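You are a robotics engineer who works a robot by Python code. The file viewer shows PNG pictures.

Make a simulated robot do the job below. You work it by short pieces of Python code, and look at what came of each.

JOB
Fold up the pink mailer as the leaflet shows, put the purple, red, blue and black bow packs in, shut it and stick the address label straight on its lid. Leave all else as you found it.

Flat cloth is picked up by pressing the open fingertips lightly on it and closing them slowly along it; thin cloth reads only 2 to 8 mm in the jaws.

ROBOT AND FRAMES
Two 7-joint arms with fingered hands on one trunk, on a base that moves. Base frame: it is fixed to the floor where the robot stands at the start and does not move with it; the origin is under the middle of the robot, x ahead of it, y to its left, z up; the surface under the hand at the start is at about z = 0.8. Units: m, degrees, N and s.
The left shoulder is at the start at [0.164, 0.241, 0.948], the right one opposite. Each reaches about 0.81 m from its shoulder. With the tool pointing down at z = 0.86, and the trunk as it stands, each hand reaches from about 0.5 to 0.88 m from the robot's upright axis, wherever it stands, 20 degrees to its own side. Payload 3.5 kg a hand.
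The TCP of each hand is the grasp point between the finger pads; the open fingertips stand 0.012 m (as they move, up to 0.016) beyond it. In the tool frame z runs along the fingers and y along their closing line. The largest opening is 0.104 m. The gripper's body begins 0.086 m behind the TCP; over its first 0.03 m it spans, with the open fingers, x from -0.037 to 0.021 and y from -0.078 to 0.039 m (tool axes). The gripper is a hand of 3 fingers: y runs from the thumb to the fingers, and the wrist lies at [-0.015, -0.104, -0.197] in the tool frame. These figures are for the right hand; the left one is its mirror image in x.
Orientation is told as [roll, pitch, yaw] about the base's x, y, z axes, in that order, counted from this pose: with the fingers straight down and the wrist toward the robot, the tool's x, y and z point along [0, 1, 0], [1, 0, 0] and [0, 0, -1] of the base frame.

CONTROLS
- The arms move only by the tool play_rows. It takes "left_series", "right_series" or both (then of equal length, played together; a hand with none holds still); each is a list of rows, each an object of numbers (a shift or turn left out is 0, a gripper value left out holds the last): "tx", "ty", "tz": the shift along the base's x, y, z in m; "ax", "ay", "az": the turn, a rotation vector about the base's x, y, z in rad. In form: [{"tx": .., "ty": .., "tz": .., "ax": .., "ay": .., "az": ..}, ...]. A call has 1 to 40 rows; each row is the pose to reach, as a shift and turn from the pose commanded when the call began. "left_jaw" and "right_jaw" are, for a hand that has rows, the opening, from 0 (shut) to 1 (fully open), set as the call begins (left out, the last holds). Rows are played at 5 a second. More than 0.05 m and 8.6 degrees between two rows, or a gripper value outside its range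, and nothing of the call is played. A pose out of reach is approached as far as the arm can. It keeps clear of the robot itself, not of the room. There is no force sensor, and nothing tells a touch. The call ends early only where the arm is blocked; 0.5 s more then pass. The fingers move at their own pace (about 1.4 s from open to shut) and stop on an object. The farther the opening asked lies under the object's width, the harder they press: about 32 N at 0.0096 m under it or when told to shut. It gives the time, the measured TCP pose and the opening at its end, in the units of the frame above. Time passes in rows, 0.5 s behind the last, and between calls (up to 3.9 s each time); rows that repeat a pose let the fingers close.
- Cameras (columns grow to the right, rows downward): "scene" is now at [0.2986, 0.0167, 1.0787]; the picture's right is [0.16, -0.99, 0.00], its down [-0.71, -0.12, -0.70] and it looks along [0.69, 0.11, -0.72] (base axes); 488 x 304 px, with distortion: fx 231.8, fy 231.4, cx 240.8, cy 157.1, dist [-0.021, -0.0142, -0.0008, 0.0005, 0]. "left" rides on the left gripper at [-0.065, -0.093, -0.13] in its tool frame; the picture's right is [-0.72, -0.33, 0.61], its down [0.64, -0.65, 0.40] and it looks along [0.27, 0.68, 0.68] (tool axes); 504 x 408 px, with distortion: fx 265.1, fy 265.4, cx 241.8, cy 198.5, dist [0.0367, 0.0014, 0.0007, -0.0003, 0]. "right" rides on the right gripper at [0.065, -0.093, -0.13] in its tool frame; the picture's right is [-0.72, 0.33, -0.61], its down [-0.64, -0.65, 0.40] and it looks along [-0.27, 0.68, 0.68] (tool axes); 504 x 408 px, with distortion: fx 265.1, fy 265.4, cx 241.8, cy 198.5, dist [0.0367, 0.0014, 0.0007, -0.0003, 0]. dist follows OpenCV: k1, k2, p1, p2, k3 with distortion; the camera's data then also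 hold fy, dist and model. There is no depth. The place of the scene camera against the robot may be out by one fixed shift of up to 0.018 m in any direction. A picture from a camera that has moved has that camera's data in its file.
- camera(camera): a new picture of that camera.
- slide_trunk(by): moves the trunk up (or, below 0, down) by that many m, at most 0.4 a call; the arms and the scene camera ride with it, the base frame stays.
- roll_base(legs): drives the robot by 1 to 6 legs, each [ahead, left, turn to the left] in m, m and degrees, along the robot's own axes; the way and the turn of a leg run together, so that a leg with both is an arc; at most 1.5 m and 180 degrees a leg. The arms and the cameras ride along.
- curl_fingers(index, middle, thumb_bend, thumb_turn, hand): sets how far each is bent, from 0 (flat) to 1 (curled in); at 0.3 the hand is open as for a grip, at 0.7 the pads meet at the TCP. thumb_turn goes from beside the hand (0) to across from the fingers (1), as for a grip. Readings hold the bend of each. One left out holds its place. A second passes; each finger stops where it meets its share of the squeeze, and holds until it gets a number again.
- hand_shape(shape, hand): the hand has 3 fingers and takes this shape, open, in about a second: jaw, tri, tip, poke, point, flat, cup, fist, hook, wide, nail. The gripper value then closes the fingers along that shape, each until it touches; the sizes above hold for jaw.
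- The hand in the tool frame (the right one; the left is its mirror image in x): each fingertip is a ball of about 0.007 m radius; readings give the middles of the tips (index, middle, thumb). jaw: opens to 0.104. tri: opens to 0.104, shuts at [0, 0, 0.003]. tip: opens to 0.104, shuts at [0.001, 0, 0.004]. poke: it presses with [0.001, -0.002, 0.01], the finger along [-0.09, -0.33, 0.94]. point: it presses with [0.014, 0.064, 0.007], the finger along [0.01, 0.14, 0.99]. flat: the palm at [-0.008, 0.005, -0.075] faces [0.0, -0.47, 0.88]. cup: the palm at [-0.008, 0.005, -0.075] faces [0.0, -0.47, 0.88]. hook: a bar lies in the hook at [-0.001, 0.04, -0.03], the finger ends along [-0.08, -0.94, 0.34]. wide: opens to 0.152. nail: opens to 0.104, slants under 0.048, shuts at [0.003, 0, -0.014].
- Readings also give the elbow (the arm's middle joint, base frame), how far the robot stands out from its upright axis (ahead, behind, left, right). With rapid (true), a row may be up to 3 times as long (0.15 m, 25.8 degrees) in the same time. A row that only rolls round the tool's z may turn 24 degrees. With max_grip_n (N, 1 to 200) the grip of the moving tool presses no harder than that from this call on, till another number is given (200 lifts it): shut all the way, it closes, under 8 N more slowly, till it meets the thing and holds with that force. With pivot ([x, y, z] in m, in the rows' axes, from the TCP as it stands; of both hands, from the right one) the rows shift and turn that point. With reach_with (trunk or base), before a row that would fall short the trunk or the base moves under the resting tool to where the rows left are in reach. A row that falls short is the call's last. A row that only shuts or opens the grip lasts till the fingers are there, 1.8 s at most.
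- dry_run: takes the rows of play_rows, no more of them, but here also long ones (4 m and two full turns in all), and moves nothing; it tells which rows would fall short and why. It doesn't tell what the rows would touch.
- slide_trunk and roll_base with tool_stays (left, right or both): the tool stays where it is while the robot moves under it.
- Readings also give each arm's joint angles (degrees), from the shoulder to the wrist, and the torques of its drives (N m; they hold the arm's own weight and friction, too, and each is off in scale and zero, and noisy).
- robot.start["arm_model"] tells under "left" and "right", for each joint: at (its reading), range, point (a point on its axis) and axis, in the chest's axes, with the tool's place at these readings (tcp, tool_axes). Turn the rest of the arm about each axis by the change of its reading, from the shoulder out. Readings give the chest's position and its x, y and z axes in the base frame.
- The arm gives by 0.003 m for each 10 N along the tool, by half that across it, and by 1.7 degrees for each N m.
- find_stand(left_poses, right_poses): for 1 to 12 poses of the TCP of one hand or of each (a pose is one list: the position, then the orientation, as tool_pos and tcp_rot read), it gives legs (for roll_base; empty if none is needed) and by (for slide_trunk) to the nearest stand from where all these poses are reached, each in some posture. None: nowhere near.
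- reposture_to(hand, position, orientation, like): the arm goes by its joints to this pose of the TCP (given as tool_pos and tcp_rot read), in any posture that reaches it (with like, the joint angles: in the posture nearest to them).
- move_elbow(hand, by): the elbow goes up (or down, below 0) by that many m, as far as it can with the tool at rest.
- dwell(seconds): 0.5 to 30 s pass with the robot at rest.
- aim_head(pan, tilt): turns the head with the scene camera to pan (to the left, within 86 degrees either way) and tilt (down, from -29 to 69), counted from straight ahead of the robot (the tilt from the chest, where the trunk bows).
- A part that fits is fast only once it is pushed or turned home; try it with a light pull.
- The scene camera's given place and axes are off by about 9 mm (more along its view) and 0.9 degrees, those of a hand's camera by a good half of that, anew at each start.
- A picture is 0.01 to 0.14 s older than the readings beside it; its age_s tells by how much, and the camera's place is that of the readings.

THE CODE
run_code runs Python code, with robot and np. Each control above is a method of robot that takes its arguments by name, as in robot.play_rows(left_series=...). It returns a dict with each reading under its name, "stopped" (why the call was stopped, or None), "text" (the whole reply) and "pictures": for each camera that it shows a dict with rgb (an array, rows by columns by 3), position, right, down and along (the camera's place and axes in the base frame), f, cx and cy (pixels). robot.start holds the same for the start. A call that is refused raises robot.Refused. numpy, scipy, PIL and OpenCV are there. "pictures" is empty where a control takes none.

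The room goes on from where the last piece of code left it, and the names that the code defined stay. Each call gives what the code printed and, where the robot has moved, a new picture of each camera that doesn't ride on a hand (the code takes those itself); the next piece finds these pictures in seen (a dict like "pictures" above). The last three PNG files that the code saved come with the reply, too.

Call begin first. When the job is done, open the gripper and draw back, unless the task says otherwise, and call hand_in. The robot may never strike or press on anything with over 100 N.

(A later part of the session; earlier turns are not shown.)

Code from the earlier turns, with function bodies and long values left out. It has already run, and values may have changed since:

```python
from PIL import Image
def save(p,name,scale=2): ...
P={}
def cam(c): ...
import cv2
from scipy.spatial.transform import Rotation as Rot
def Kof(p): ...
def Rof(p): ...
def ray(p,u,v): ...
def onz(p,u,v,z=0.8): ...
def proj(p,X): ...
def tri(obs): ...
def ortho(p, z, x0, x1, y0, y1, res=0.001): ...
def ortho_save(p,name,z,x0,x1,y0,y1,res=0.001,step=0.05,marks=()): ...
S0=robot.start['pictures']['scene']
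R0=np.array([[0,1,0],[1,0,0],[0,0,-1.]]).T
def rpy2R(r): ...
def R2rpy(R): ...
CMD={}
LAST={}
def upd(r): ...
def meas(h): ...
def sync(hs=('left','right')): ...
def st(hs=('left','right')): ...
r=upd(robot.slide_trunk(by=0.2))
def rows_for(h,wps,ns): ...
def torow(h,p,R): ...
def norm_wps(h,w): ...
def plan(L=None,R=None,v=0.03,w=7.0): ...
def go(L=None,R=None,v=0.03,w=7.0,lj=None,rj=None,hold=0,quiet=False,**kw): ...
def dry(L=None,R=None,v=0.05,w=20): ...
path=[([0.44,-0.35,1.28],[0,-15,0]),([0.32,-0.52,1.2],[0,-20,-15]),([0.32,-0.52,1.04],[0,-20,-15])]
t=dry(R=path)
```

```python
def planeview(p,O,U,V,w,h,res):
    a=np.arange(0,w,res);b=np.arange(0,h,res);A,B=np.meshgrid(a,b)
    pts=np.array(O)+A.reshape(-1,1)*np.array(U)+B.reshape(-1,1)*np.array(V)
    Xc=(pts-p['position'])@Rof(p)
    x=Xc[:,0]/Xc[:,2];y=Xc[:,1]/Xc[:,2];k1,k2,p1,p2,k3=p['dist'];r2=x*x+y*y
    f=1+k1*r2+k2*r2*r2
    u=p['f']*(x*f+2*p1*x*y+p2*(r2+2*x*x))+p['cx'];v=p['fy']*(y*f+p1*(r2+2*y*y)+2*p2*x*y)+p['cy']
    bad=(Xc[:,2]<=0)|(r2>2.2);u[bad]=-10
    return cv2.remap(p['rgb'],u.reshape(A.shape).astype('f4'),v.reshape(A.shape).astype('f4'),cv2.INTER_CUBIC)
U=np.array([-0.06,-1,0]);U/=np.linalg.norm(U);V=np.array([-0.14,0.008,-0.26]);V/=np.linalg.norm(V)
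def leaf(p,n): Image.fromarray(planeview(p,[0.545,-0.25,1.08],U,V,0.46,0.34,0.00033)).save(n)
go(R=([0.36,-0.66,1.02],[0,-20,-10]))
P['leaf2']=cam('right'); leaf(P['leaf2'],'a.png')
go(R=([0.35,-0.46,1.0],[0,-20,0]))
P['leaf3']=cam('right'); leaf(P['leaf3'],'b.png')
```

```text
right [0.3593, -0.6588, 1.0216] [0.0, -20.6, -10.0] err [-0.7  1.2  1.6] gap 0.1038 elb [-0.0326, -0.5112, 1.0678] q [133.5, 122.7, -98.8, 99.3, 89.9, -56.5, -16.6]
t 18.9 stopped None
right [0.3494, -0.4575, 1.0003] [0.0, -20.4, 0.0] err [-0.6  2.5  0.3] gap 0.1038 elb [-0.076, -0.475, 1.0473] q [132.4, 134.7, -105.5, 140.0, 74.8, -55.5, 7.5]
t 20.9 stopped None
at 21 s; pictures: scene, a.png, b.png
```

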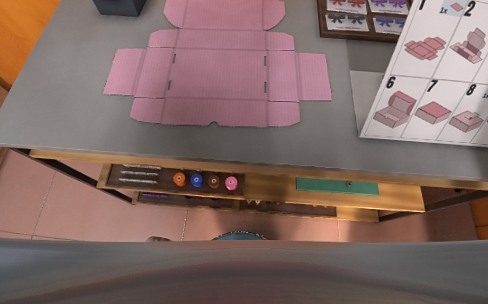

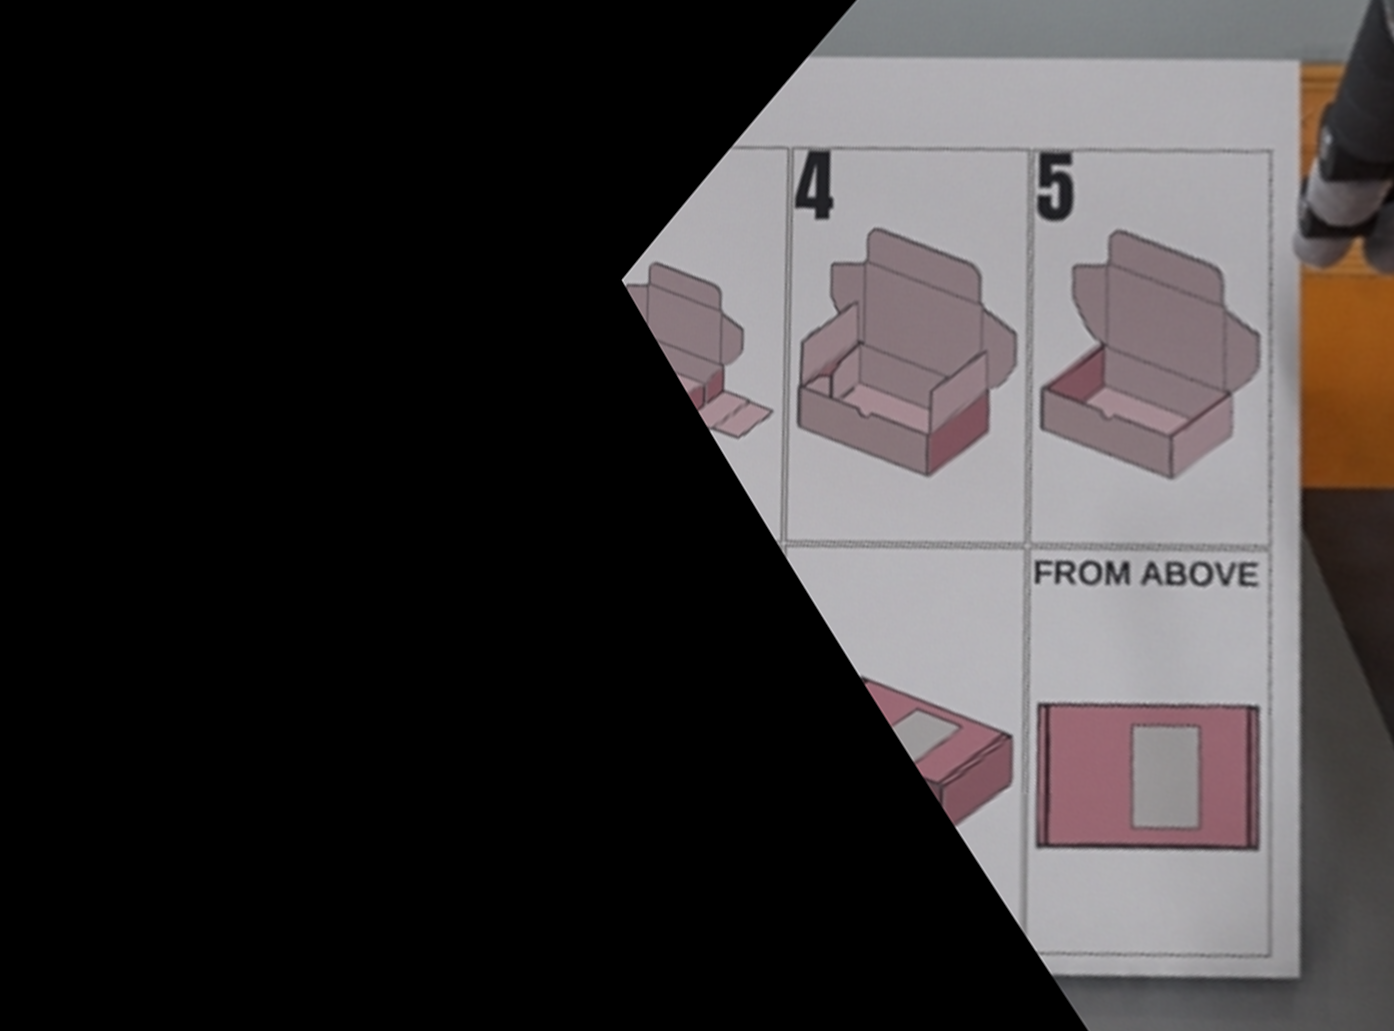

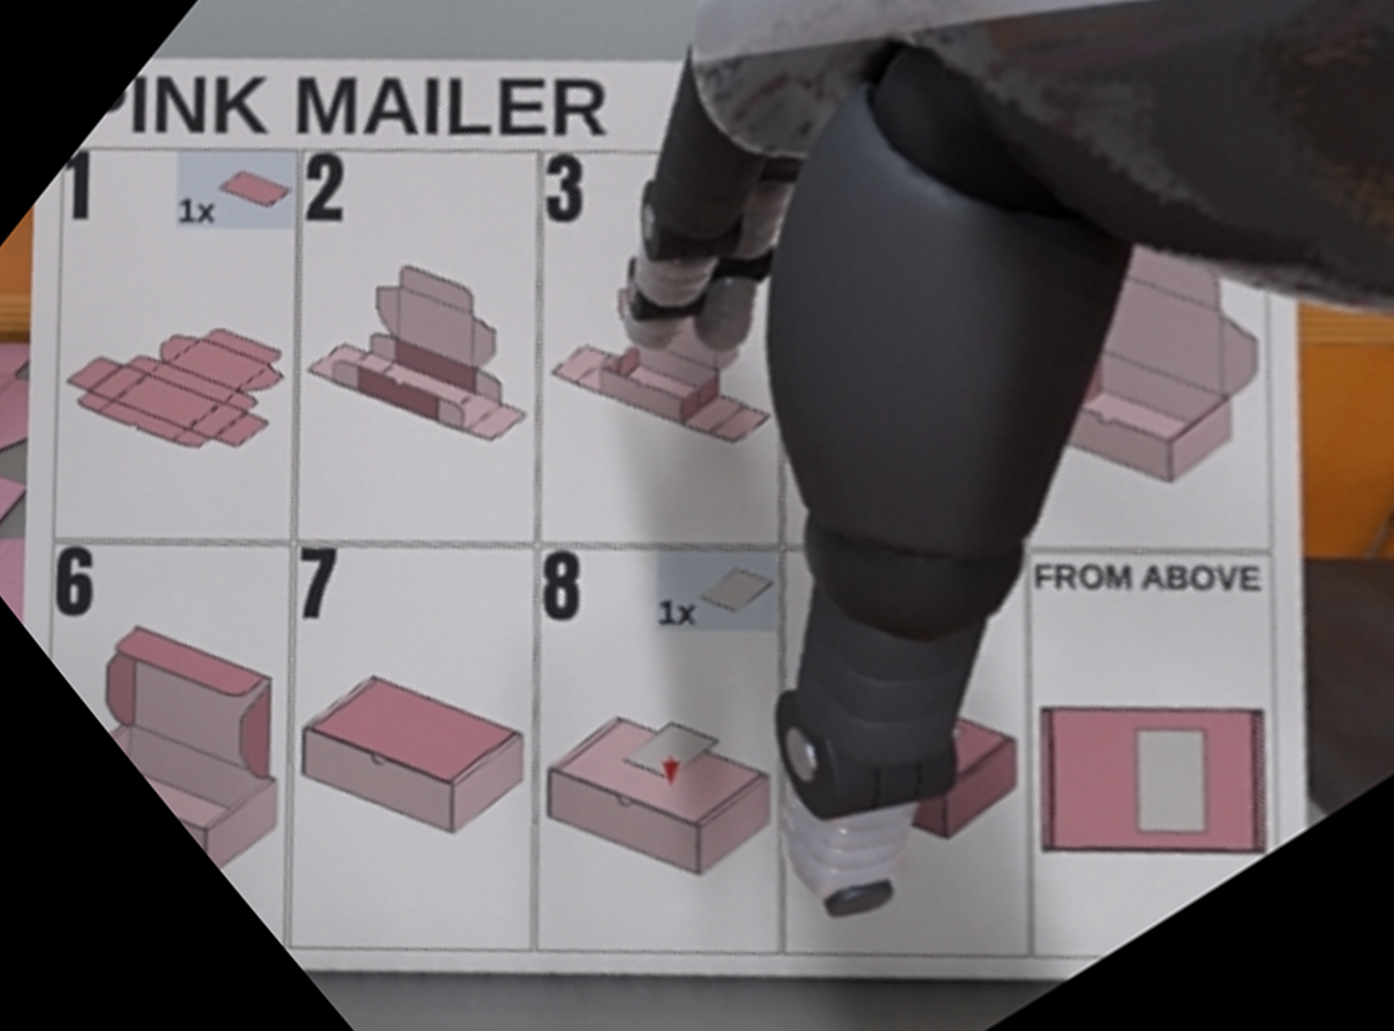

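```python
path=[([0.32,-0.50,1.08],[0,-20,0]),([0.33,-0.48,1.22],[0,-20,0]),([0.45,-0.2,1.24],[0,-15,10]),([0.48,-0.08,1.1],[0,0,20])]
t=dry(R=path); print(t)
if 'every row' in t:
    go(R=path,v=0.04)
    upd(robot.aim_head(pan=5,tilt=45))
    p=cam('right'); save(p,'a.png',2)
    p=cam('scene'); save(p,'b.png',3)
```

```text
every row is in reach
right [0.4807, -0.08, 1.1011] [-0.4, -0.3, 20.0] err [0.7 0.  1.1] gap 0.1038 elb [0.3328, -0.3947, 1.2226] q [113.9, 35.7, -77.1, 116.3, 76.9, -86.2, 61.4]
t 25.4 stopped None
at 27 s; pictures: scene, a.png, b.png
```

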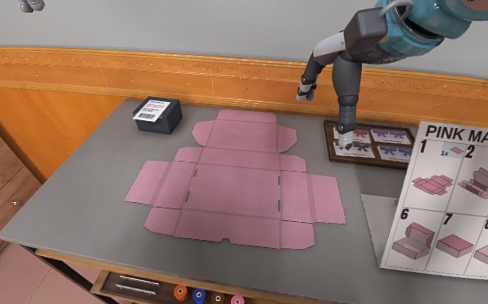

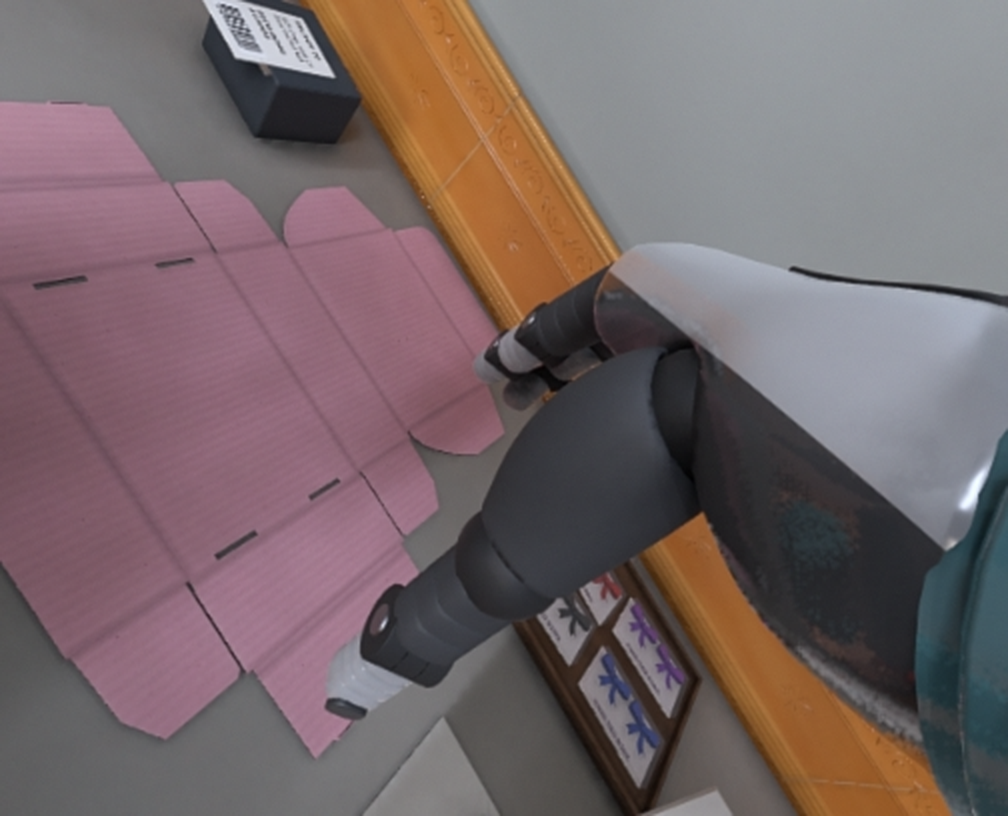

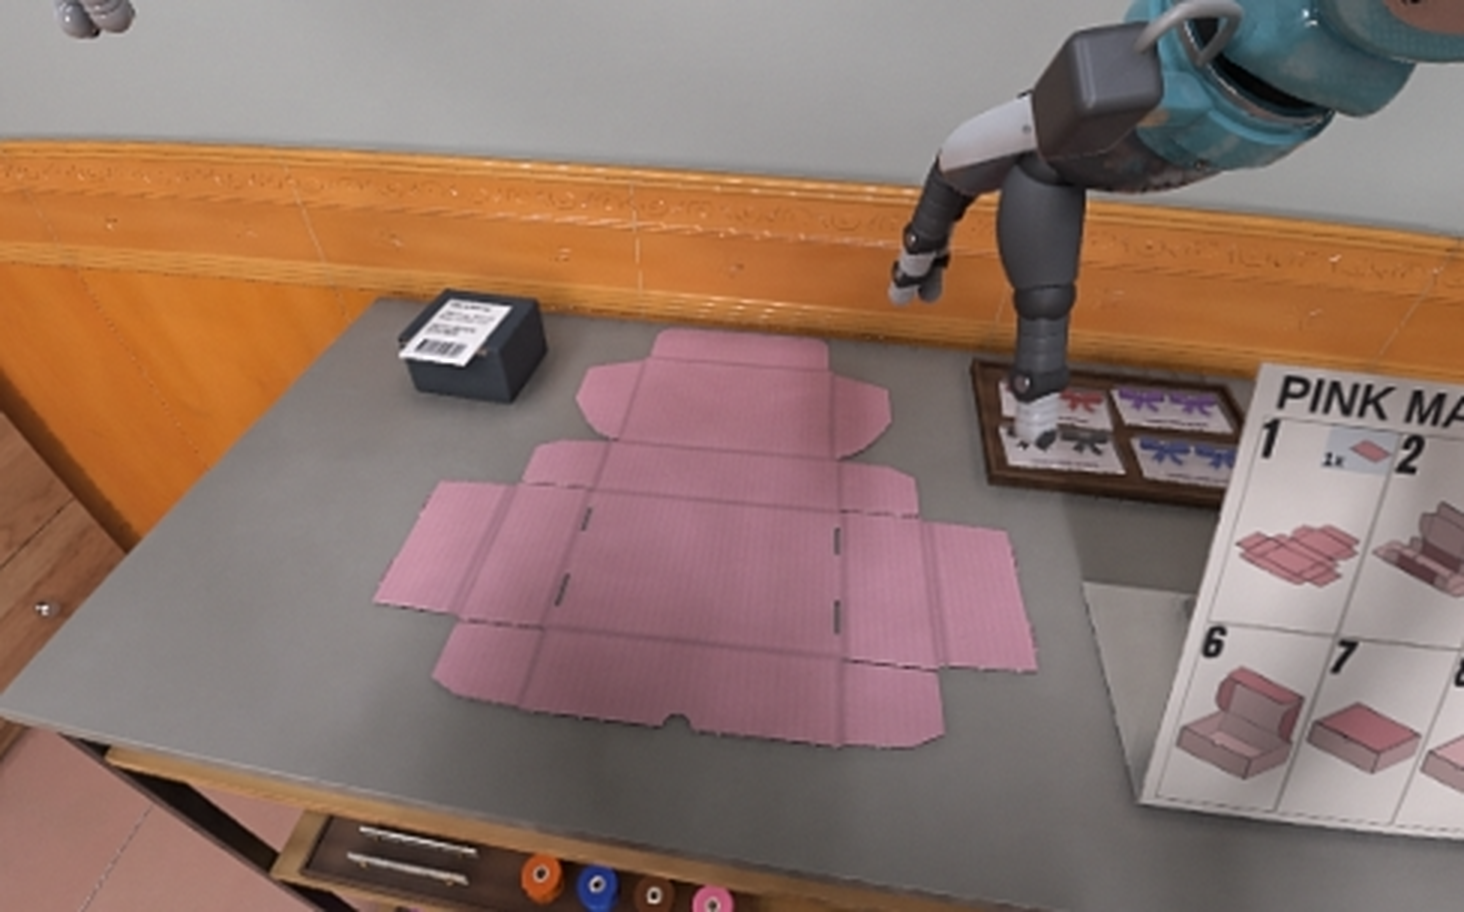

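```python
CAL=[]
def snap(c):
    p=cam(c); p['cam']=c; return p
CAL.append(snap('scene')); CAL.append(snap('right'))
for pos,rpy in [([0.50,-0.05,0.95],[0,10,20]),([0.58,-0.08,0.93],[0,10,45]),([0.5,0.0,0.93],[0,15,0]),([0.62,-0.02,0.95],[0,5,10]),([0.56,-0.08,0.98],[0,10,70])]:
    t=dry(R=(pos,rpy))
    if 'every row' not in t: print(pos,t); continue
    go(R=(pos,rpy),hold=1); CAL.append(snap('right'))
go(R=([0.5,-0.15,1.12],[0,-10,20]))
ims=[c['rgb'] for c in CAL[1:]]
while len(ims)<6: ims.append(ims[0]*0)
Image.fromarray(np.vstack([np.hstack(ims[:3]),np.hstack(ims[3:6])])).save('a.png')
```

```text
right [0.5, -0.05, 0.9496] [0.1, 9.6, 20.1] err [ 0.   0.  -0.4] gap 0.1038 elb [0.3632, -0.3563, 1.1548] q [99.5, 28.0, -87.9, 107.6, 66.4, -78.1, 61.6]
t 28.4 stopped None
right [0.5789, -0.0794, 0.9296] [0.1, 9.5, 45.2] err [-1.1  0.6 -0.4] gap 0.1038 elb [0.361, -0.3566, 1.1368] q [96.3, 27.8, -86.5, 84.1, 81.2, -64.6, 12.1]
t 29.9 stopped None
right [0.5, 0.0005, 0.9319] [0.2, 14.7, 0.1] err [0.  0.5 1.9] gap 0.1038 elb [0.381, -0.2876, 1.1506] q [99.6, 14.2, -90.3, 95.9, 67.6, -86.4, 82.5]
t 31.7 stopped None
right [0.6205, -0.0197, 0.953] [-0.1, 4.7, 10.1] err [0.5 0.3 3. ] gap 0.1038 elb [0.3815, -0.2852, 1.1539] q [100.4, 13.6, -89.6, 76.1, 63.7, -71.6, 56.6]
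t 33.2 stopped None
right [0.5601, -0.0792, 0.9796] [-0.2, 9.4, 70.1] err [ 0.1  0.8 -0.4] gap 0.1038 elb [0.3572, -0.3533, 1.1516] q [98.3, 27.6, -80.6, 81.1, 95.3, -71.9, -17.6]
t 35.5 stopped None
right [0.5013, -0.1492, 1.1205] [-0.1, -10.7, 19.9] err [1.3 0.8 0.5] gap 0.1038 elb [0.2863, -0.4589, 1.2051] q [114.1, 51.7, -75.5, 122.9, 73.4, -77.7, 54.1]
t 37.5 stopped None
at 38 s; pictures: scene, a.png
```

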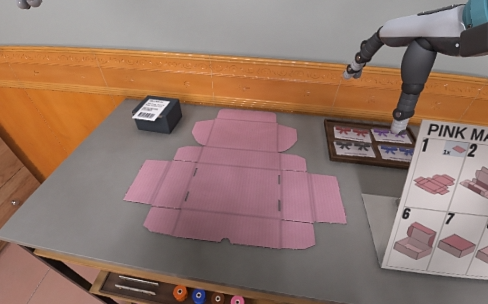

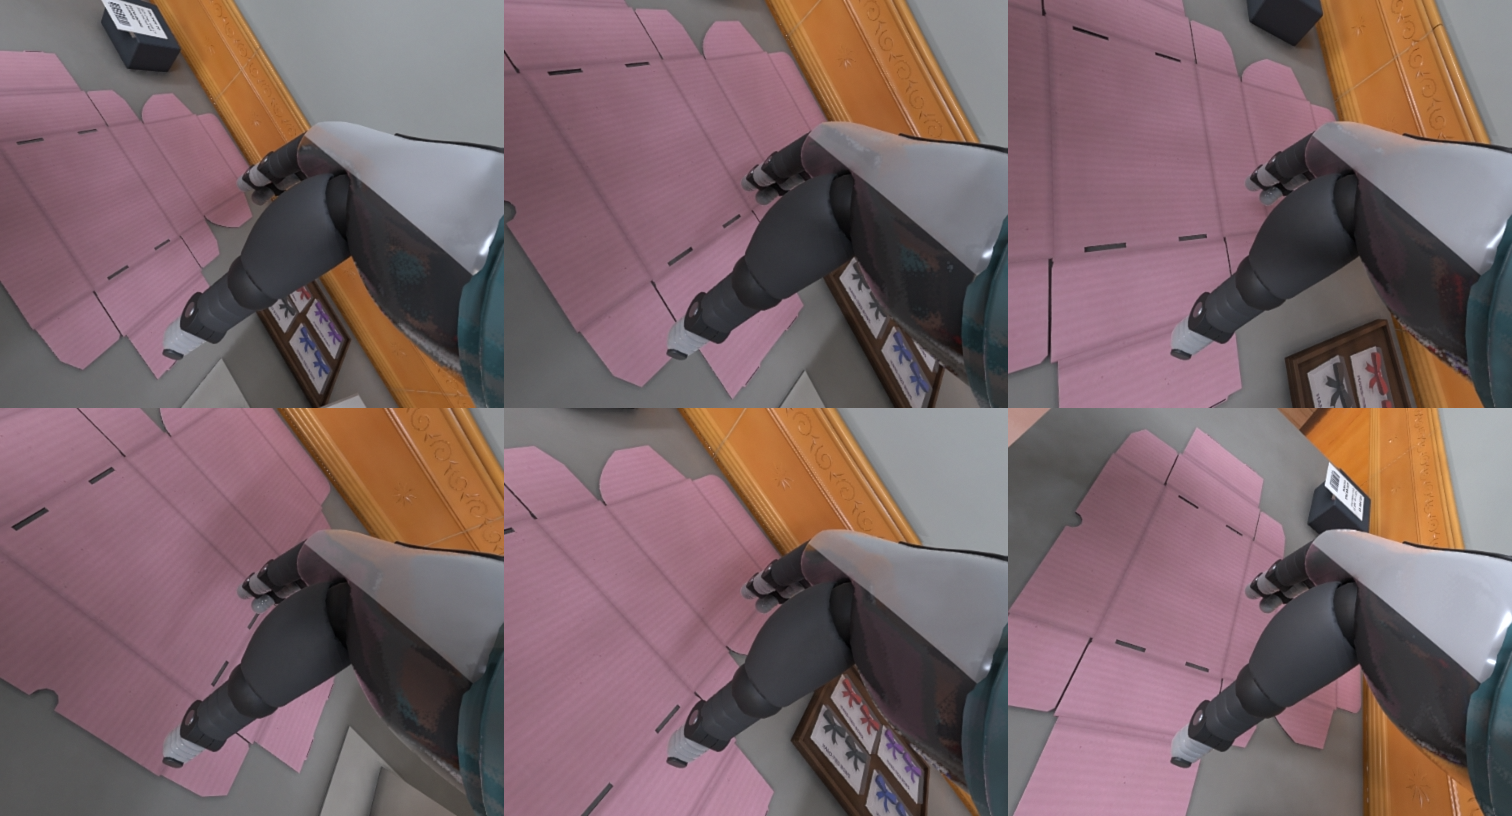

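```python
n0=len(CAL)
for pos,rpy in [([0.48,0.2,1.1],[0,0,-20]),([0.50,0.17,0.95],[0,10,-20]),([0.58,0.2,0.93],[0,10,-45]),([0.5,0.12,0.93],[0,15,0]),([0.62,0.14,0.95],[0,5,-10]),([0.56,0.2,0.98],[0,10,-70])]:
    t=dry(L=(pos,rpy))
    if 'every row' not in t: print(pos,t); continue
    go(L=(pos,rpy),hold=1); CAL.append(snap('left'))
go(L=([0.48,0.3,1.12],[0,-10,-20]))
ims=[c['rgb'] for c in CAL[n0:]]
while len(ims)<6: ims.append(ims[0]*0)
Image.fromarray(np.vstack([np.hstack(ims[:3]),np.hstack(ims[3:6])])).save('a.png')
for pan,tilt in [(-20,55),(25,55),(5,62)]:
    upd(robot.aim_head(pan=pan,tilt=tilt)); CAL.append(snap('scene'))
for k,c in ((S0,'scene'),(P['a'],'scene'),(P['r'],'right'),(P['l'],'left')):
    k['cam']=c; CAL.append(k)
ortho_save(CAL[6],'b.png',0.803,0.38,0.98,-0.25,0.38,res=0.0006)
```

```text
left [0.4786, 0.2, 1.1028] [-0.3, 0.3, -20.0] err [-1.4  0.   2.8] gap 0.1035 elb [0.2664, 0.4769, 1.1895] q [107.1, 56.4, -68.0, 120.0, 82.2, -85.6, 43.9]
t 39.3 stopped None
left [0.4995, 0.1693, 0.9519] [0.0, 10.5, -19.9] err [-0.5 -0.7  1.9] gap 0.1035 elb [0.3037, 0.4496, 1.1294] q [93.9, 48.6, -79.7, 114.8, 69.6, -78.3, 46.6]
t 41.0 stopped None
left [0.5794, 0.2017, 0.9316] [0.0, 10.3, -44.9] err [-0.6  1.7  1.6] gap 0.1035 elb [0.3194, 0.4259, 1.1197] q [90.9, 43.0, -78.3, 86.5, 84.2, -68.5, -2.5]
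t 42.5 stopped None
left [0.4995, 0.1208, 0.9305] [0.2, 15.1, 0.0] err [-0.5  0.8  0.5] gap 0.1035 elb [0.3428, 0.3942, 1.1292] q [93.9, 35.5, -83.2, 109.1, 65.5, -88.4, 72.5]
t 44.5 stopped None
left [0.6201, 0.1398, 0.9536] [0.2, 5.1, -10.1] err [ 0.1 -0.2  3.6] gap 0.1035 elb [0.3492, 0.3771, 1.1365] q [94.8, 32.1, -81.6, 86.5, 62.9, -72.8, 46.0]
t 46.1 stopped None
left [0.5603, 0.2012, 0.9822] [0.1, 10.1, -70.0] err [0.3 1.2 2.2] gap 0.1035 elb [0.3247, 0.4223, 1.138] q [94.2, 41.9, -73.2, 83.0, 97.4, -79.1, -30.0]
t 48.5 stopped None
left [0.4817, 0.3008, 1.1234] [0.0, -9.8, -19.8] err [1.7 0.8 3.4] gap 0.1035 elb [0.1723, 0.5294, 1.1695] q [103.9, 77.1, -62.9, 121.2, 86.8, -73.7, 26.8]
t 50.6 stopped None
at 55 s; pictures: scene, a.png, b.png
```

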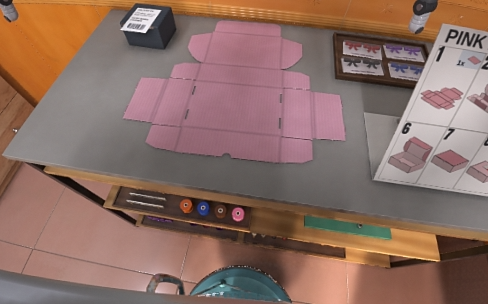

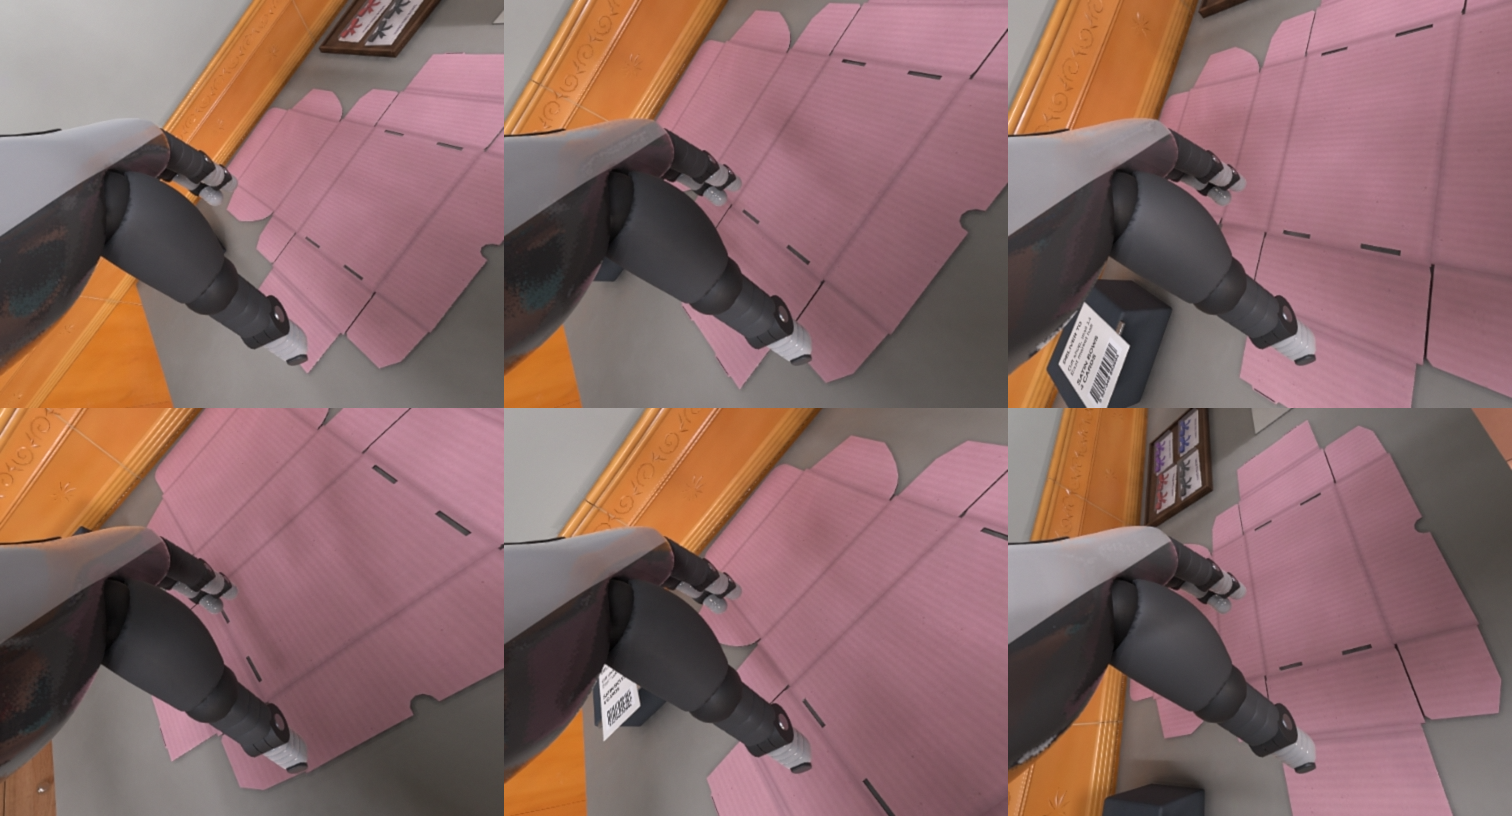

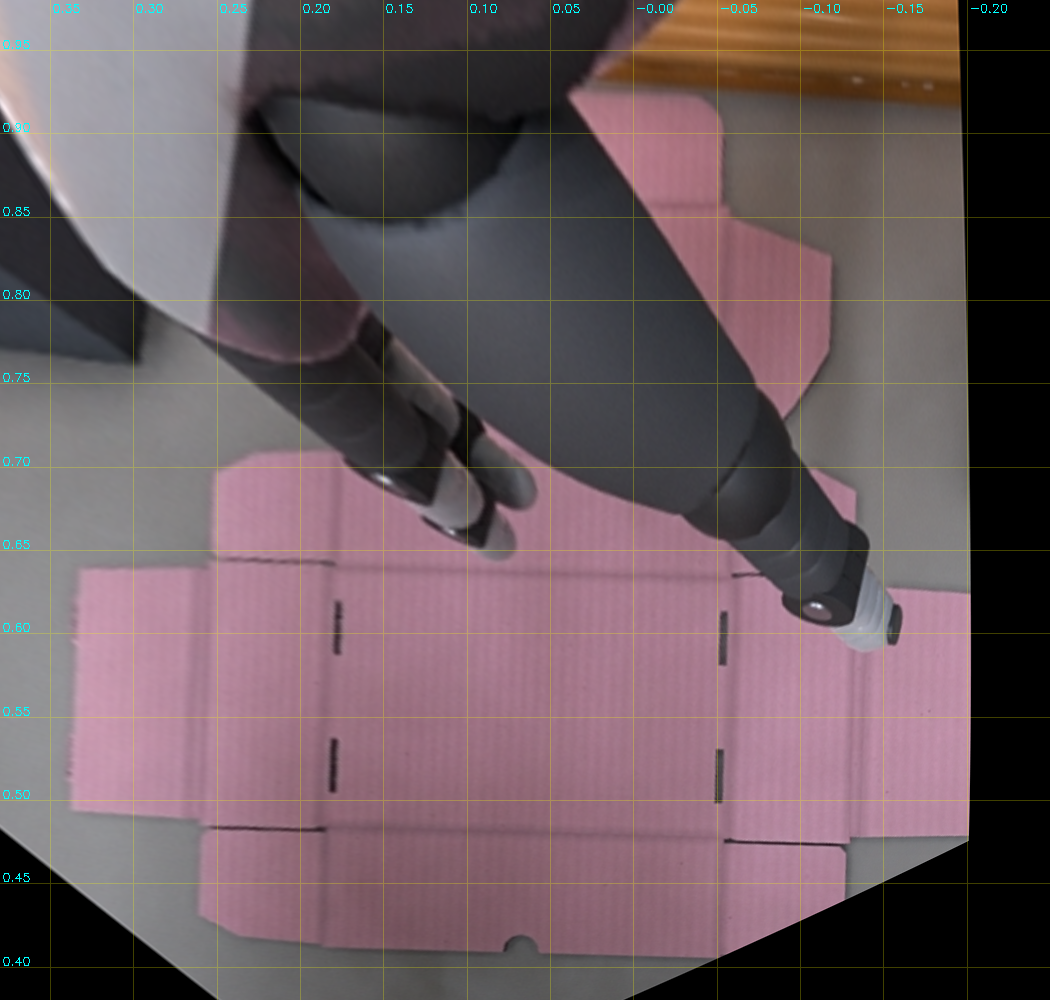

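```python
from scipy.optimize import least_squares
FE=[(0.603,0.177),(0.521,0.180),(0.597,-0.054),(0.514,-0.051),(0.638,0.332),(0.495,0.338),(0.478,-0.2),(0.625,-0.205),(0.413,0.068),(0.425,0.252),(0.703,0.245),(0.69,-0.128),(0.415,-0.12),(0.828,-0.118),(0.84,0.222),(0.487,0.258),(0.476,-0.128),(0.715,0.17),(0.707,-0.058),(0.86,0.16),(0.853,-0.056),(0.642,0.254),(0.63,-0.134)]
def pink(im):
    im=im.astype('f4'); s=im.sum(2)+1; return np.clip(((im[...,0]-im[...,1])/s-0.02)/0.07,0,1)
HM={}
def handmask(c):
    m=np.zeros((408,504),np.uint8)
    poly=np.array([[232,180],[290,135],[310,115],[504,135],[504,408],[470,408],[375,325],[345,262],[270,312],[220,347],[175,365],[155,350],[185,290],[232,250],[250,205],[235,195]])
    if c=='left': poly=np.array([[240,180],[165,120],[130,112],[0,125],[0,385],[70,330],[108,262],[180,305],[245,350],[300,372],[315,350],[290,295],[235,240],[228,205]])
    cv2.fillPoly(m,[poly],255); return m
for c in('left','right'): HM[c]=handmask(c)
def patch(p,f,h,res=0.0005,z=0.803):
    im=ortho(p,z,f[0]-h,f[0]+h+1e-9,f[1]-h,f[1]+h+1e-9,res)
    q=dict(p); v=np.full(p['rgb'].shape,255,np.uint8)
    if p['cam']!='scene': v[HM[p['cam']]>0]=0
    q['rgb']=v; ok=ortho(q,z,f[0]-h,f[0]+h+1e-9,f[1]-h,f[1]+h+1e-9,res)[...,0]>200
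    return pink(im),ok
def corr(p,X):
    if p.get('_c'): return p
    q=dict(p); x=X[p['cam']]; R=Rof(p); Rn=R@Rot.from_rotvec(x[3:]).as_matrix()
    q['position']=np.array(p['position'])+R@x[:3]; q['right'],q['down'],q['along']=Rn.T; q['_c']=True; return q
XC={c:np.zeros(6) for c in('scene','left','right')}
def match(XC,sr):
    OB=[]
    C=[corr(p,XC) for p in CAL]
    for j,f in enumerate(FE):
        cand=[]
        for i,p in enumerate(C):
            a,ok=patch(p,f,0.022)
            if ok.all(): cand.append((np.linalg.norm(p['position']-[f[0],f[1],0.8])**2/(p['position'][2]-0.8)/p['f'],i,a))
        if len(cand)<3: continue
        cand.sort(key=lambda x:x[0]); T=cand[0][2]
        for _,i,_a in cand:
            a,ok=patch(C[i],f,0.022+sr)
            m=cv2.matchTemplate(a,T,cv2.TM_CCOEFF_NORMED); _,mx,_,(c,r)=cv2.minMaxLoc(m)
            if mx<0.8 or min(c,r)==0 or max(c,r)>=m.shape[0]-1: continue
            X=[f[0]+sr-r*0.0005,f[1]+sr-c*0.0005,0.803]
            OB.append((i,j,proj(C[i],X)[0]))
    return OB
def ba(OB):
    names=['scene','left','right']
    def res(x):
        X={c:x[6*k:6*k+6] for k,c in enumerate(names)}; pts=x[18:].reshape(-1,3)
        C=[corr(p,X) for p in CAL]; out=[]
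        for i in range(len(C)):
            o=[(j,uv) for ii,j,uv in OB if ii==i]
            if o: out.append((proj(C[i],pts[[j for j,_ in o]])-np.array([uv for _,uv in o])).ravel())
        out.append(x[:18]/np.tile([0.006]*3+[0.012]*3,3)*0.7); out.append((pts-[[f[0],f[1],0.803] for f in FE]).ravel()/0.05)
        return np.concatenate(out)
    x0=np.concatenate([np.zeros(18),np.array([[f[0],f[1],0.803] for f in FE]).ravel()])
    s=least_squares(res,x0,loss='soft_l1',x_scale=0.001)
    print('n',len(OB),'rms',np.sqrt(np.mean(s.fun[:2*len(OB)]**2)),'med',np.median(abs(s.fun[:2*len(OB)])))
    return {c:s.x[6*k:6*k+6] for k,c in enumerate(names)},s.x[18:].reshape(-1,3)
OB=match(XC,0.018); XC,PT=ba(OB)
OB=match(XC,0.008); XC,PT=ba(OB)
for c in XC: print(c,XC[c][:3]*1000,np.degrees(XC[c][3:]))
for j,q in enumerate(PT): print(j,q,sum(o[1]==j for o in OB))
```

```text
n 213 rms 0.5760823263495184 med 0.29782922207041906
n 221 rms 0.5834825998267117 med 0.3018891611226593
scene [-5.2755  1.0803 -5.4925] [ 0.8529  0.2475 -0.5299]
left [-4.1019  2.0755 -2.9738] [-0.1196  0.1903 -0.2507]
right [ 9.3436  4.0456 -6.4446] [ 0.064   0.2546 -0.2468]
0 [0.5993 0.178  0.8062] 10
1 [0.5212 0.1805 0.8053] 8
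2 [ 0.5952 -0.0543  0.8086] 11
3 [ 0.5138 -0.0515  0.8091] 11
4 [0.632  0.3294 0.8079] 8
5 [0.4931 0.337  0.8058] 8
6 [ 0.4772 -0.1996  0.8058] 8
7 [ 0.6158 -0.2011  0.8085] 8
8 [0.4134 0.0685 0.8055] 8
9 [0.4231 0.2514 0.8066] 8
10 [0.6991 0.2449 0.8073] 11
11 [ 0.6883 -0.1272  0.8083] 9
12 [ 0.4114 -0.1187  0.8067] 7
13 [ 0.8215 -0.1185  0.8069] 11
14 [0.8355 0.2222 0.8067] 12
15 [0.4869 0.2578 0.8053] 9
16 [ 0.4749 -0.1282  0.8059] 8
17 [0.7162 0.1696 0.8029] 14
18 [ 0.7083 -0.0601  0.8041] 13
19 [0.8566 0.1582 0.8047] 13
20 [ 0.8485 -0.0541  0.8075] 10
21 [0.6373 0.2534 0.806 ] 8
22 [ 0.6286 -0.1331  0.8081] 8
at 55 s; pictures: none, as the robot has not moved
```

```python
def snap(c):
    p=cam(c); p['cam']=c; return corr(p,XC)
def tips(h):
    p,R=meas(h); return p+np.array(LAST[h+'_fingertips'])@R.T
def crop(p,u0,v0,u1,v1,s,pts=(),rad=None):
    im=cv2.resize(p['rgb'][v0:v1,u0:u1],None,fx=s,fy=s,interpolation=cv2.INTER_CUBIC)
    for X in pts:
        uv=proj(p,X)[0]; d=(np.array(X)-p['position'])@p['along']
        cv2.circle(im,(int((uv[0]-u0+.5)*s),int((uv[1]-v0+.5)*s)),int(s*p['f']*rad/d) if rad else 3,(0,255,0),1)
    return im
a=crop(snap('right'),140,150,300,380,4,tips('right'),0.007); b=crop(snap('left'),170,150,330,380,4,tips('left'),0.007)
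Image.fromarray(np.hstack([a,b])).save('a.png')
acc=0;W=0
x0,x1,y0,y1,res=0.38,0.96,-0.24,0.37,0.0005
for p0 in CAL:
    p=corr(p0,XC); im=ortho(p,0.8065,x0,x1,y0,y1,res).astype('f4')
    q=dict(p); v=np.full(p['rgb'].shape,255,np.uint8); v[:3]=0;v[-3:]=0;v[:,:3]=0;v[:,-3:]=0
    if p['cam']!='scene': v[HM[p['cam']]>0]=0
    q['rgb']=v; ok=ortho(q,0.8065,x0,x1,y0,y1,res)[...,0]>200
    X,Y=np.meshgrid(np.arange(x1,x0,-res),np.arange(y1,y0,-res),indexing='ij')
    d2=(X-p['position'][0])**2+(Y-p['position'][1])**2+(p['position'][2]-0.8)**2
    w=ok*((p['position'][2]-0.8)/d2**1.5)**4
    acc=acc+im*w[...,None];W=W+w
MOS=(acc/(W[...,None]+1e-9)).astype('u1')
Image.fromarray(MOS).save('b.png')
```

```text
at 55 s; pictures: a.png, b.png
```

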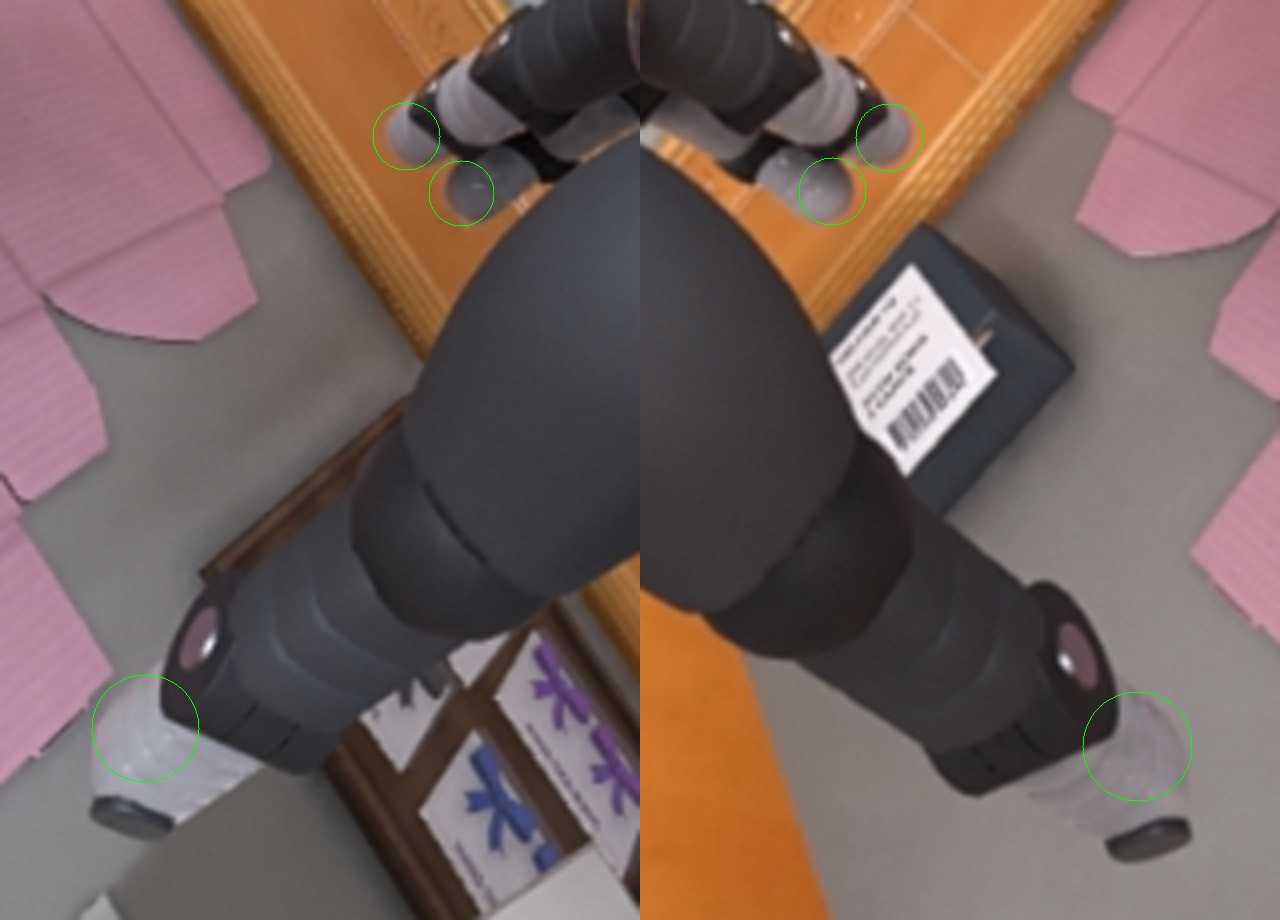

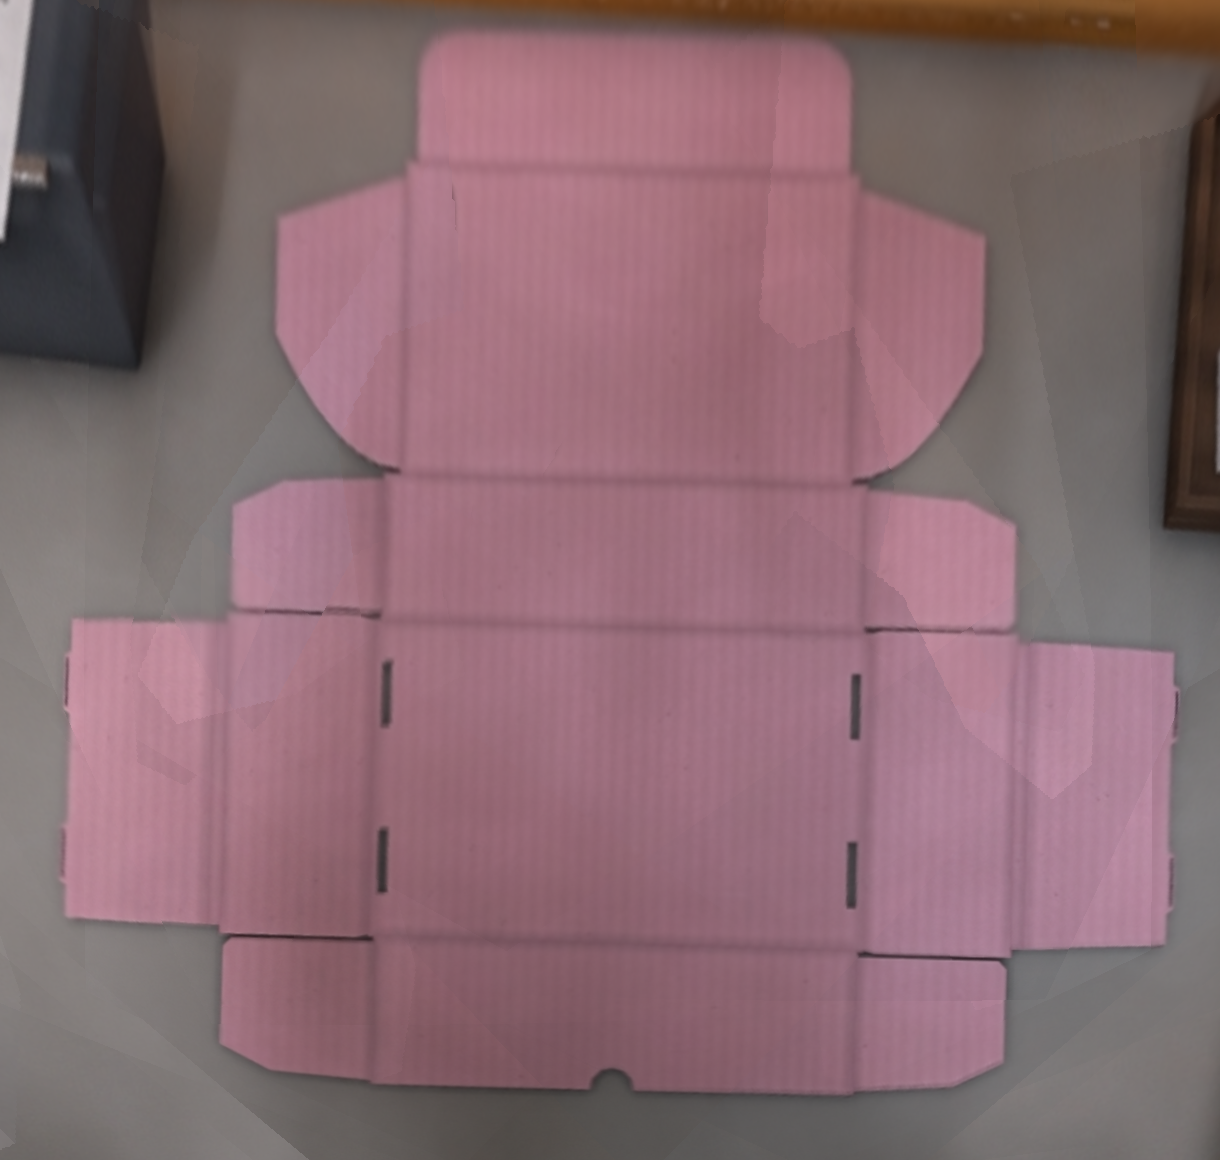

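```python
tg=([0.44,0.03,1.08],[0,0,80])
print(dry(R=tg))
go(L=([0.45,0.36,1.12],[0,-10,0]))
go(R=tg)
upd(robot.aim_head(pan=0,tilt=25))
SH={}
def side(h='right'):
    p=snap('scene'); t,R=meas(h)
    im=planeview(p,t+R@np.array([0,0.14,-0.24]),-R[:,1],R[:,2],0.32,0.28,0.00075).copy()
    for y in np.arange(-0.15,0.14,0.05): cv2.line(im,(int((0.14-y)/0.00075),0),(int((0.14-y)/0.00075),400),(0,160,0),1)
    for z in np.arange(-0.2,0.04,0.05): cv2.line(im,(0,int((0.24+z)/0.00075)),(500,int((0.24+z)/0.00075)),(0,160,0),1)
    return im
ims=[]
for s in ['jaw','poke','point','flat','hook','nail']:
    r=upd(robot.hand_shape(shape=s,hand='right')); print(s,r['right_bend'],r['right_fingertips'],r.get('right_finger_gap'))
    ims.append(side())
Image.fromarray(np.vstack([np.hstack(ims[:3]),np.hstack(ims[3:6])])).save('a.png')
```

```text
every row is in reach
left [0.4496, 0.3597, 1.124] [-0.2, -10.0, 0.0] err [-0.4 -0.3  4. ] gap 0.1035 elb [0.1272, 0.5417, 1.1708] q [104.7, 86.1, -61.1, 128.1, 79.8, -81.1, 42.2]
t 55.7 stopped None
right [0.44, 0.0309, 1.0818] [0.0, -0.1, 79.9] err [0.  0.9 1.8] gap 0.1038 elb [0.3678, -0.3303, 1.1954] q [107.0, 23.1, -74.5, 101.6, 99.8, -69.2, 1.0]
t 58.2 stopped None
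jaw [0.3, 0.3, 0.3, 0.97] [[0.0065, 0.058, 0.0028], [-0.0109, 0.0588, 0.0046], [0.0002, -0.0588, 0.0017]] 0.1038
poke [0.68, 0.9, 1.0, 0.94] [[0.0017, 0.0051, 0.0037], [-0.0079, -0.0041, -0.0424], [0.0113, 0.0007, -0.0389]] 0.0
point [0.28, 0.98, 0.97, 0.58] [[0.0136, 0.0617, 0.0026], [-0.0107, -0.0071, -0.0537], [0.0191, 0.0349, -0.0268]] 0.0
flat [0.02, 0.06, 0.33, 0.23] [[0.0108, 0.0928, -0.0215], [-0.0114, 0.0979, -0.011], [0.0416, 0.055, -0.0457]] 0.0
hook [0.55, 0.49, 0.74, 0.12] [[0.0079, 0.0359, -0.014], [-0.0115, 0.0401, -0.0075], [0.0484, 0.05, -0.0417]] 0.04
nail [0.32, 0.9, 0.32, 0.92] [[0.0009, 0.0569, 0.0036], [-0.009, -0.0025, -0.0418], [0.0056, -0.0545, 0.0028]] 0.0942
at 66 s; pictures: scene, a.png
```

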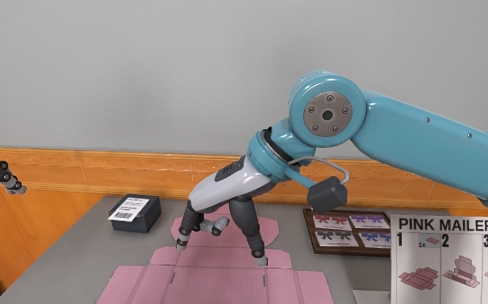

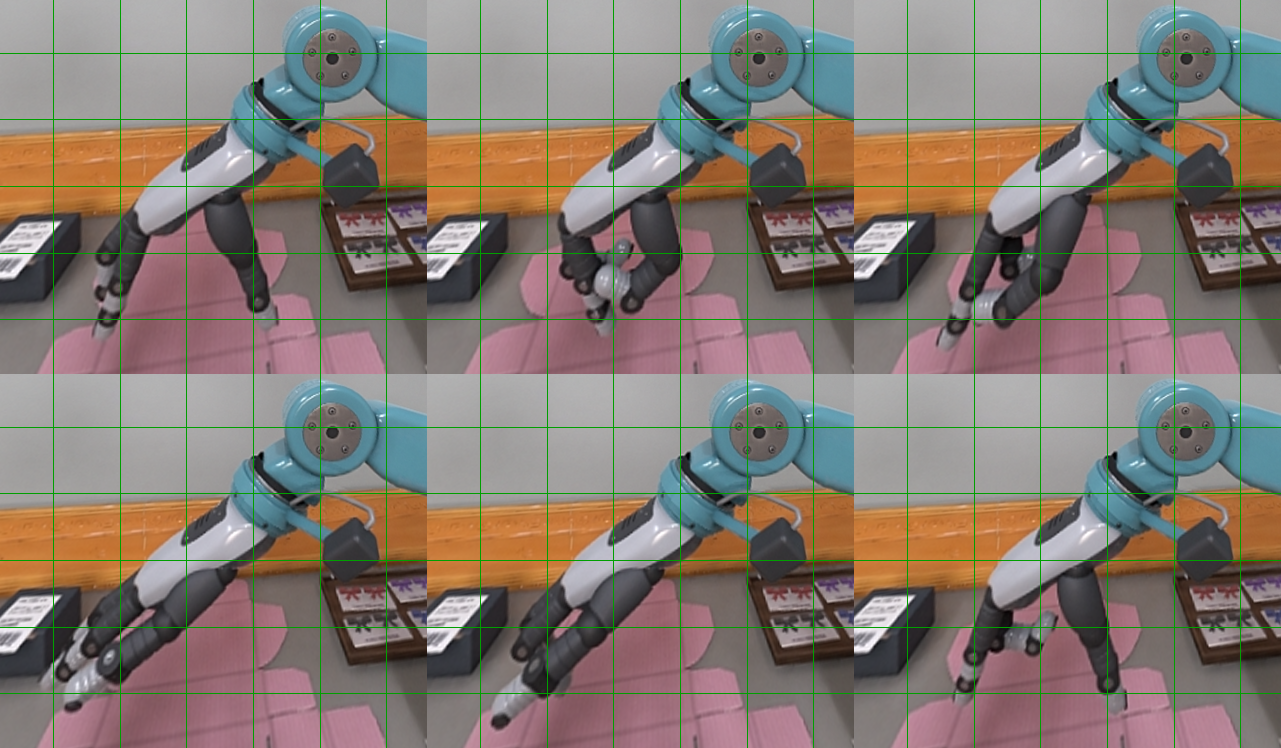

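```python
def side(h='right',res=0.0004):
    p=snap('scene'); t,R=meas(h)
    im=planeview(p,t+R@np.array([0,0.12,-0.12]),-R[:,1],R[:,2],0.20,0.145,res).copy()
    for y in np.arange(-0.05,0.12,0.05): cv2.line(im,(int((0.12-y)/res),0),(int((0.12-y)/res),400),(0,160,0),1)
    for z in np.arange(-0.1,0.04,0.05): cv2.line(im,(0,int((0.12+z)/res)),(500,int((0.12+z)/res)),(0,160,0),1)
    return im
go(R=([0.38,0.0,1.19],[-0,0,85]),quiet=True) if 'every' in dry(R=([0.38,0.0,1.19],[0,0,85])) else print('no')
st(['right'])
ims=[]
for j in [0.7,0.5,0.4,0.3,0.15,0.0]:
    go(R=(None,None),rj=j,quiet=True,hold=3); r=LAST; print(j,r['right_bend'],r['right_fingertips'],r.get('right_finger_gap'))
    ims.append(side())
Image.fromarray(np.vstack([np.hstack(ims[:3]),np.hstack(ims[3:6])])).save('a.png')
upd(robot.hand_shape(shape='jaw',hand='right'))
ims=[]
for b in [0,0.15,0.3,0.5,0.7,0.85]:
    r=upd(robot.curl_fingers(index=b,middle=b,thumb_bend=min(b,0.5) if b<0.8 else 0,thumb_turn=1,hand='right')); print(b,r['right_bend'],r['right_fingertips'])
    ims.append(side())
Image.fromarray(np.vstack([np.hstack(ims[:3]),np.hstack(ims[3:6])])).save('b.png')
```

```text
right [0.3804, -0.0002, 1.1907] [-0.3, -0.4, 84.8] err [ 0.4 -0.2  0.7] gap 0.1009 elb [0.3483, -0.3498, 1.2491] q [116.0, 25.6, -63.6, 103.6, 112.8, -80.1, 2.5]
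t 68.0 stopped None
0.7 [0.42, 0.93, 0.43, 1.0] [[0.0001, 0.0432, 0.0034], [-0.009, -0.0037, -0.0468], [0.0, -0.0436, 0.0028]] 0.0715
0.5 [0.57, 0.93, 0.38, 1.0] [[0.0005, 0.0328, -0.0114], [-0.009, -0.0037, -0.0468], [-0.0003, -0.0326, -0.0122]] 0.0522
0.4 [0.64, 0.93, 0.42, 1.0] [[0.0009, 0.0271, -0.0133], [-0.009, -0.0037, -0.0468], [0.0006, -0.0273, -0.0149]] 0.0425
0.3 [0.7, 0.93, 0.5, 1.0] [[0.0022, 0.023, -0.0141], [-0.009, -0.0037, -0.0468], [0.0016, -0.0242, -0.0158]] 0.031
0.15 [0.73, 0.93, 0.5, 1.0] [[0.0028, 0.0144, -0.0143], [-0.009, -0.0037, -0.0468], [0.0031, -0.016, -0.0149]] 0.0159
0.0 [0.77, 0.97, 0.51, 1.0] [[0.0042, 0.003, -0.0139], [-0.009, -0.0036, -0.0532], [0.0035, -0.0059, -0.0151]] 0.0
0 [0.0, 0.03, 0.04, 0.94] [[0.0115, 0.0961, -0.0237], [-0.0116, 0.1018, -0.0157], [0.0026, -0.0763, -0.0056]]
0.15 [0.16, 0.15, 0.22, 0.96] [[0.009, 0.0788, -0.0086], [-0.0115, 0.0841, -0.0026], [0.001, -0.0714, -0.0035]]
0.3 [0.31, 0.3, 0.27, 0.98] [[0.0057, 0.059, 0.0018], [-0.0107, 0.0596, 0.0049], [-0.0002, -0.0597, 0.002]]
0.5 [0.5, 0.5, 0.49, 1.0] [[0.006, 0.0334, 0.0044], [-0.011, 0.033, 0.0039], [0.0001, -0.0341, 0.0027]]
0.7 [0.69, 0.69, 0.55, 1.0] [[0.0059, 0.0062, 0.0046], [-0.0113, 0.007, 0.0036], [0.0001, -0.0341, 0.0027]]
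0.85 [0.78, 0.82, 0.03, 0.94] [[0.0054, -0.0099, -0.0098], [-0.01, -0.0137, -0.0205], [0.0021, -0.0769, -0.0067]]
at 85 s; pictures: scene, a.png, b.png
```

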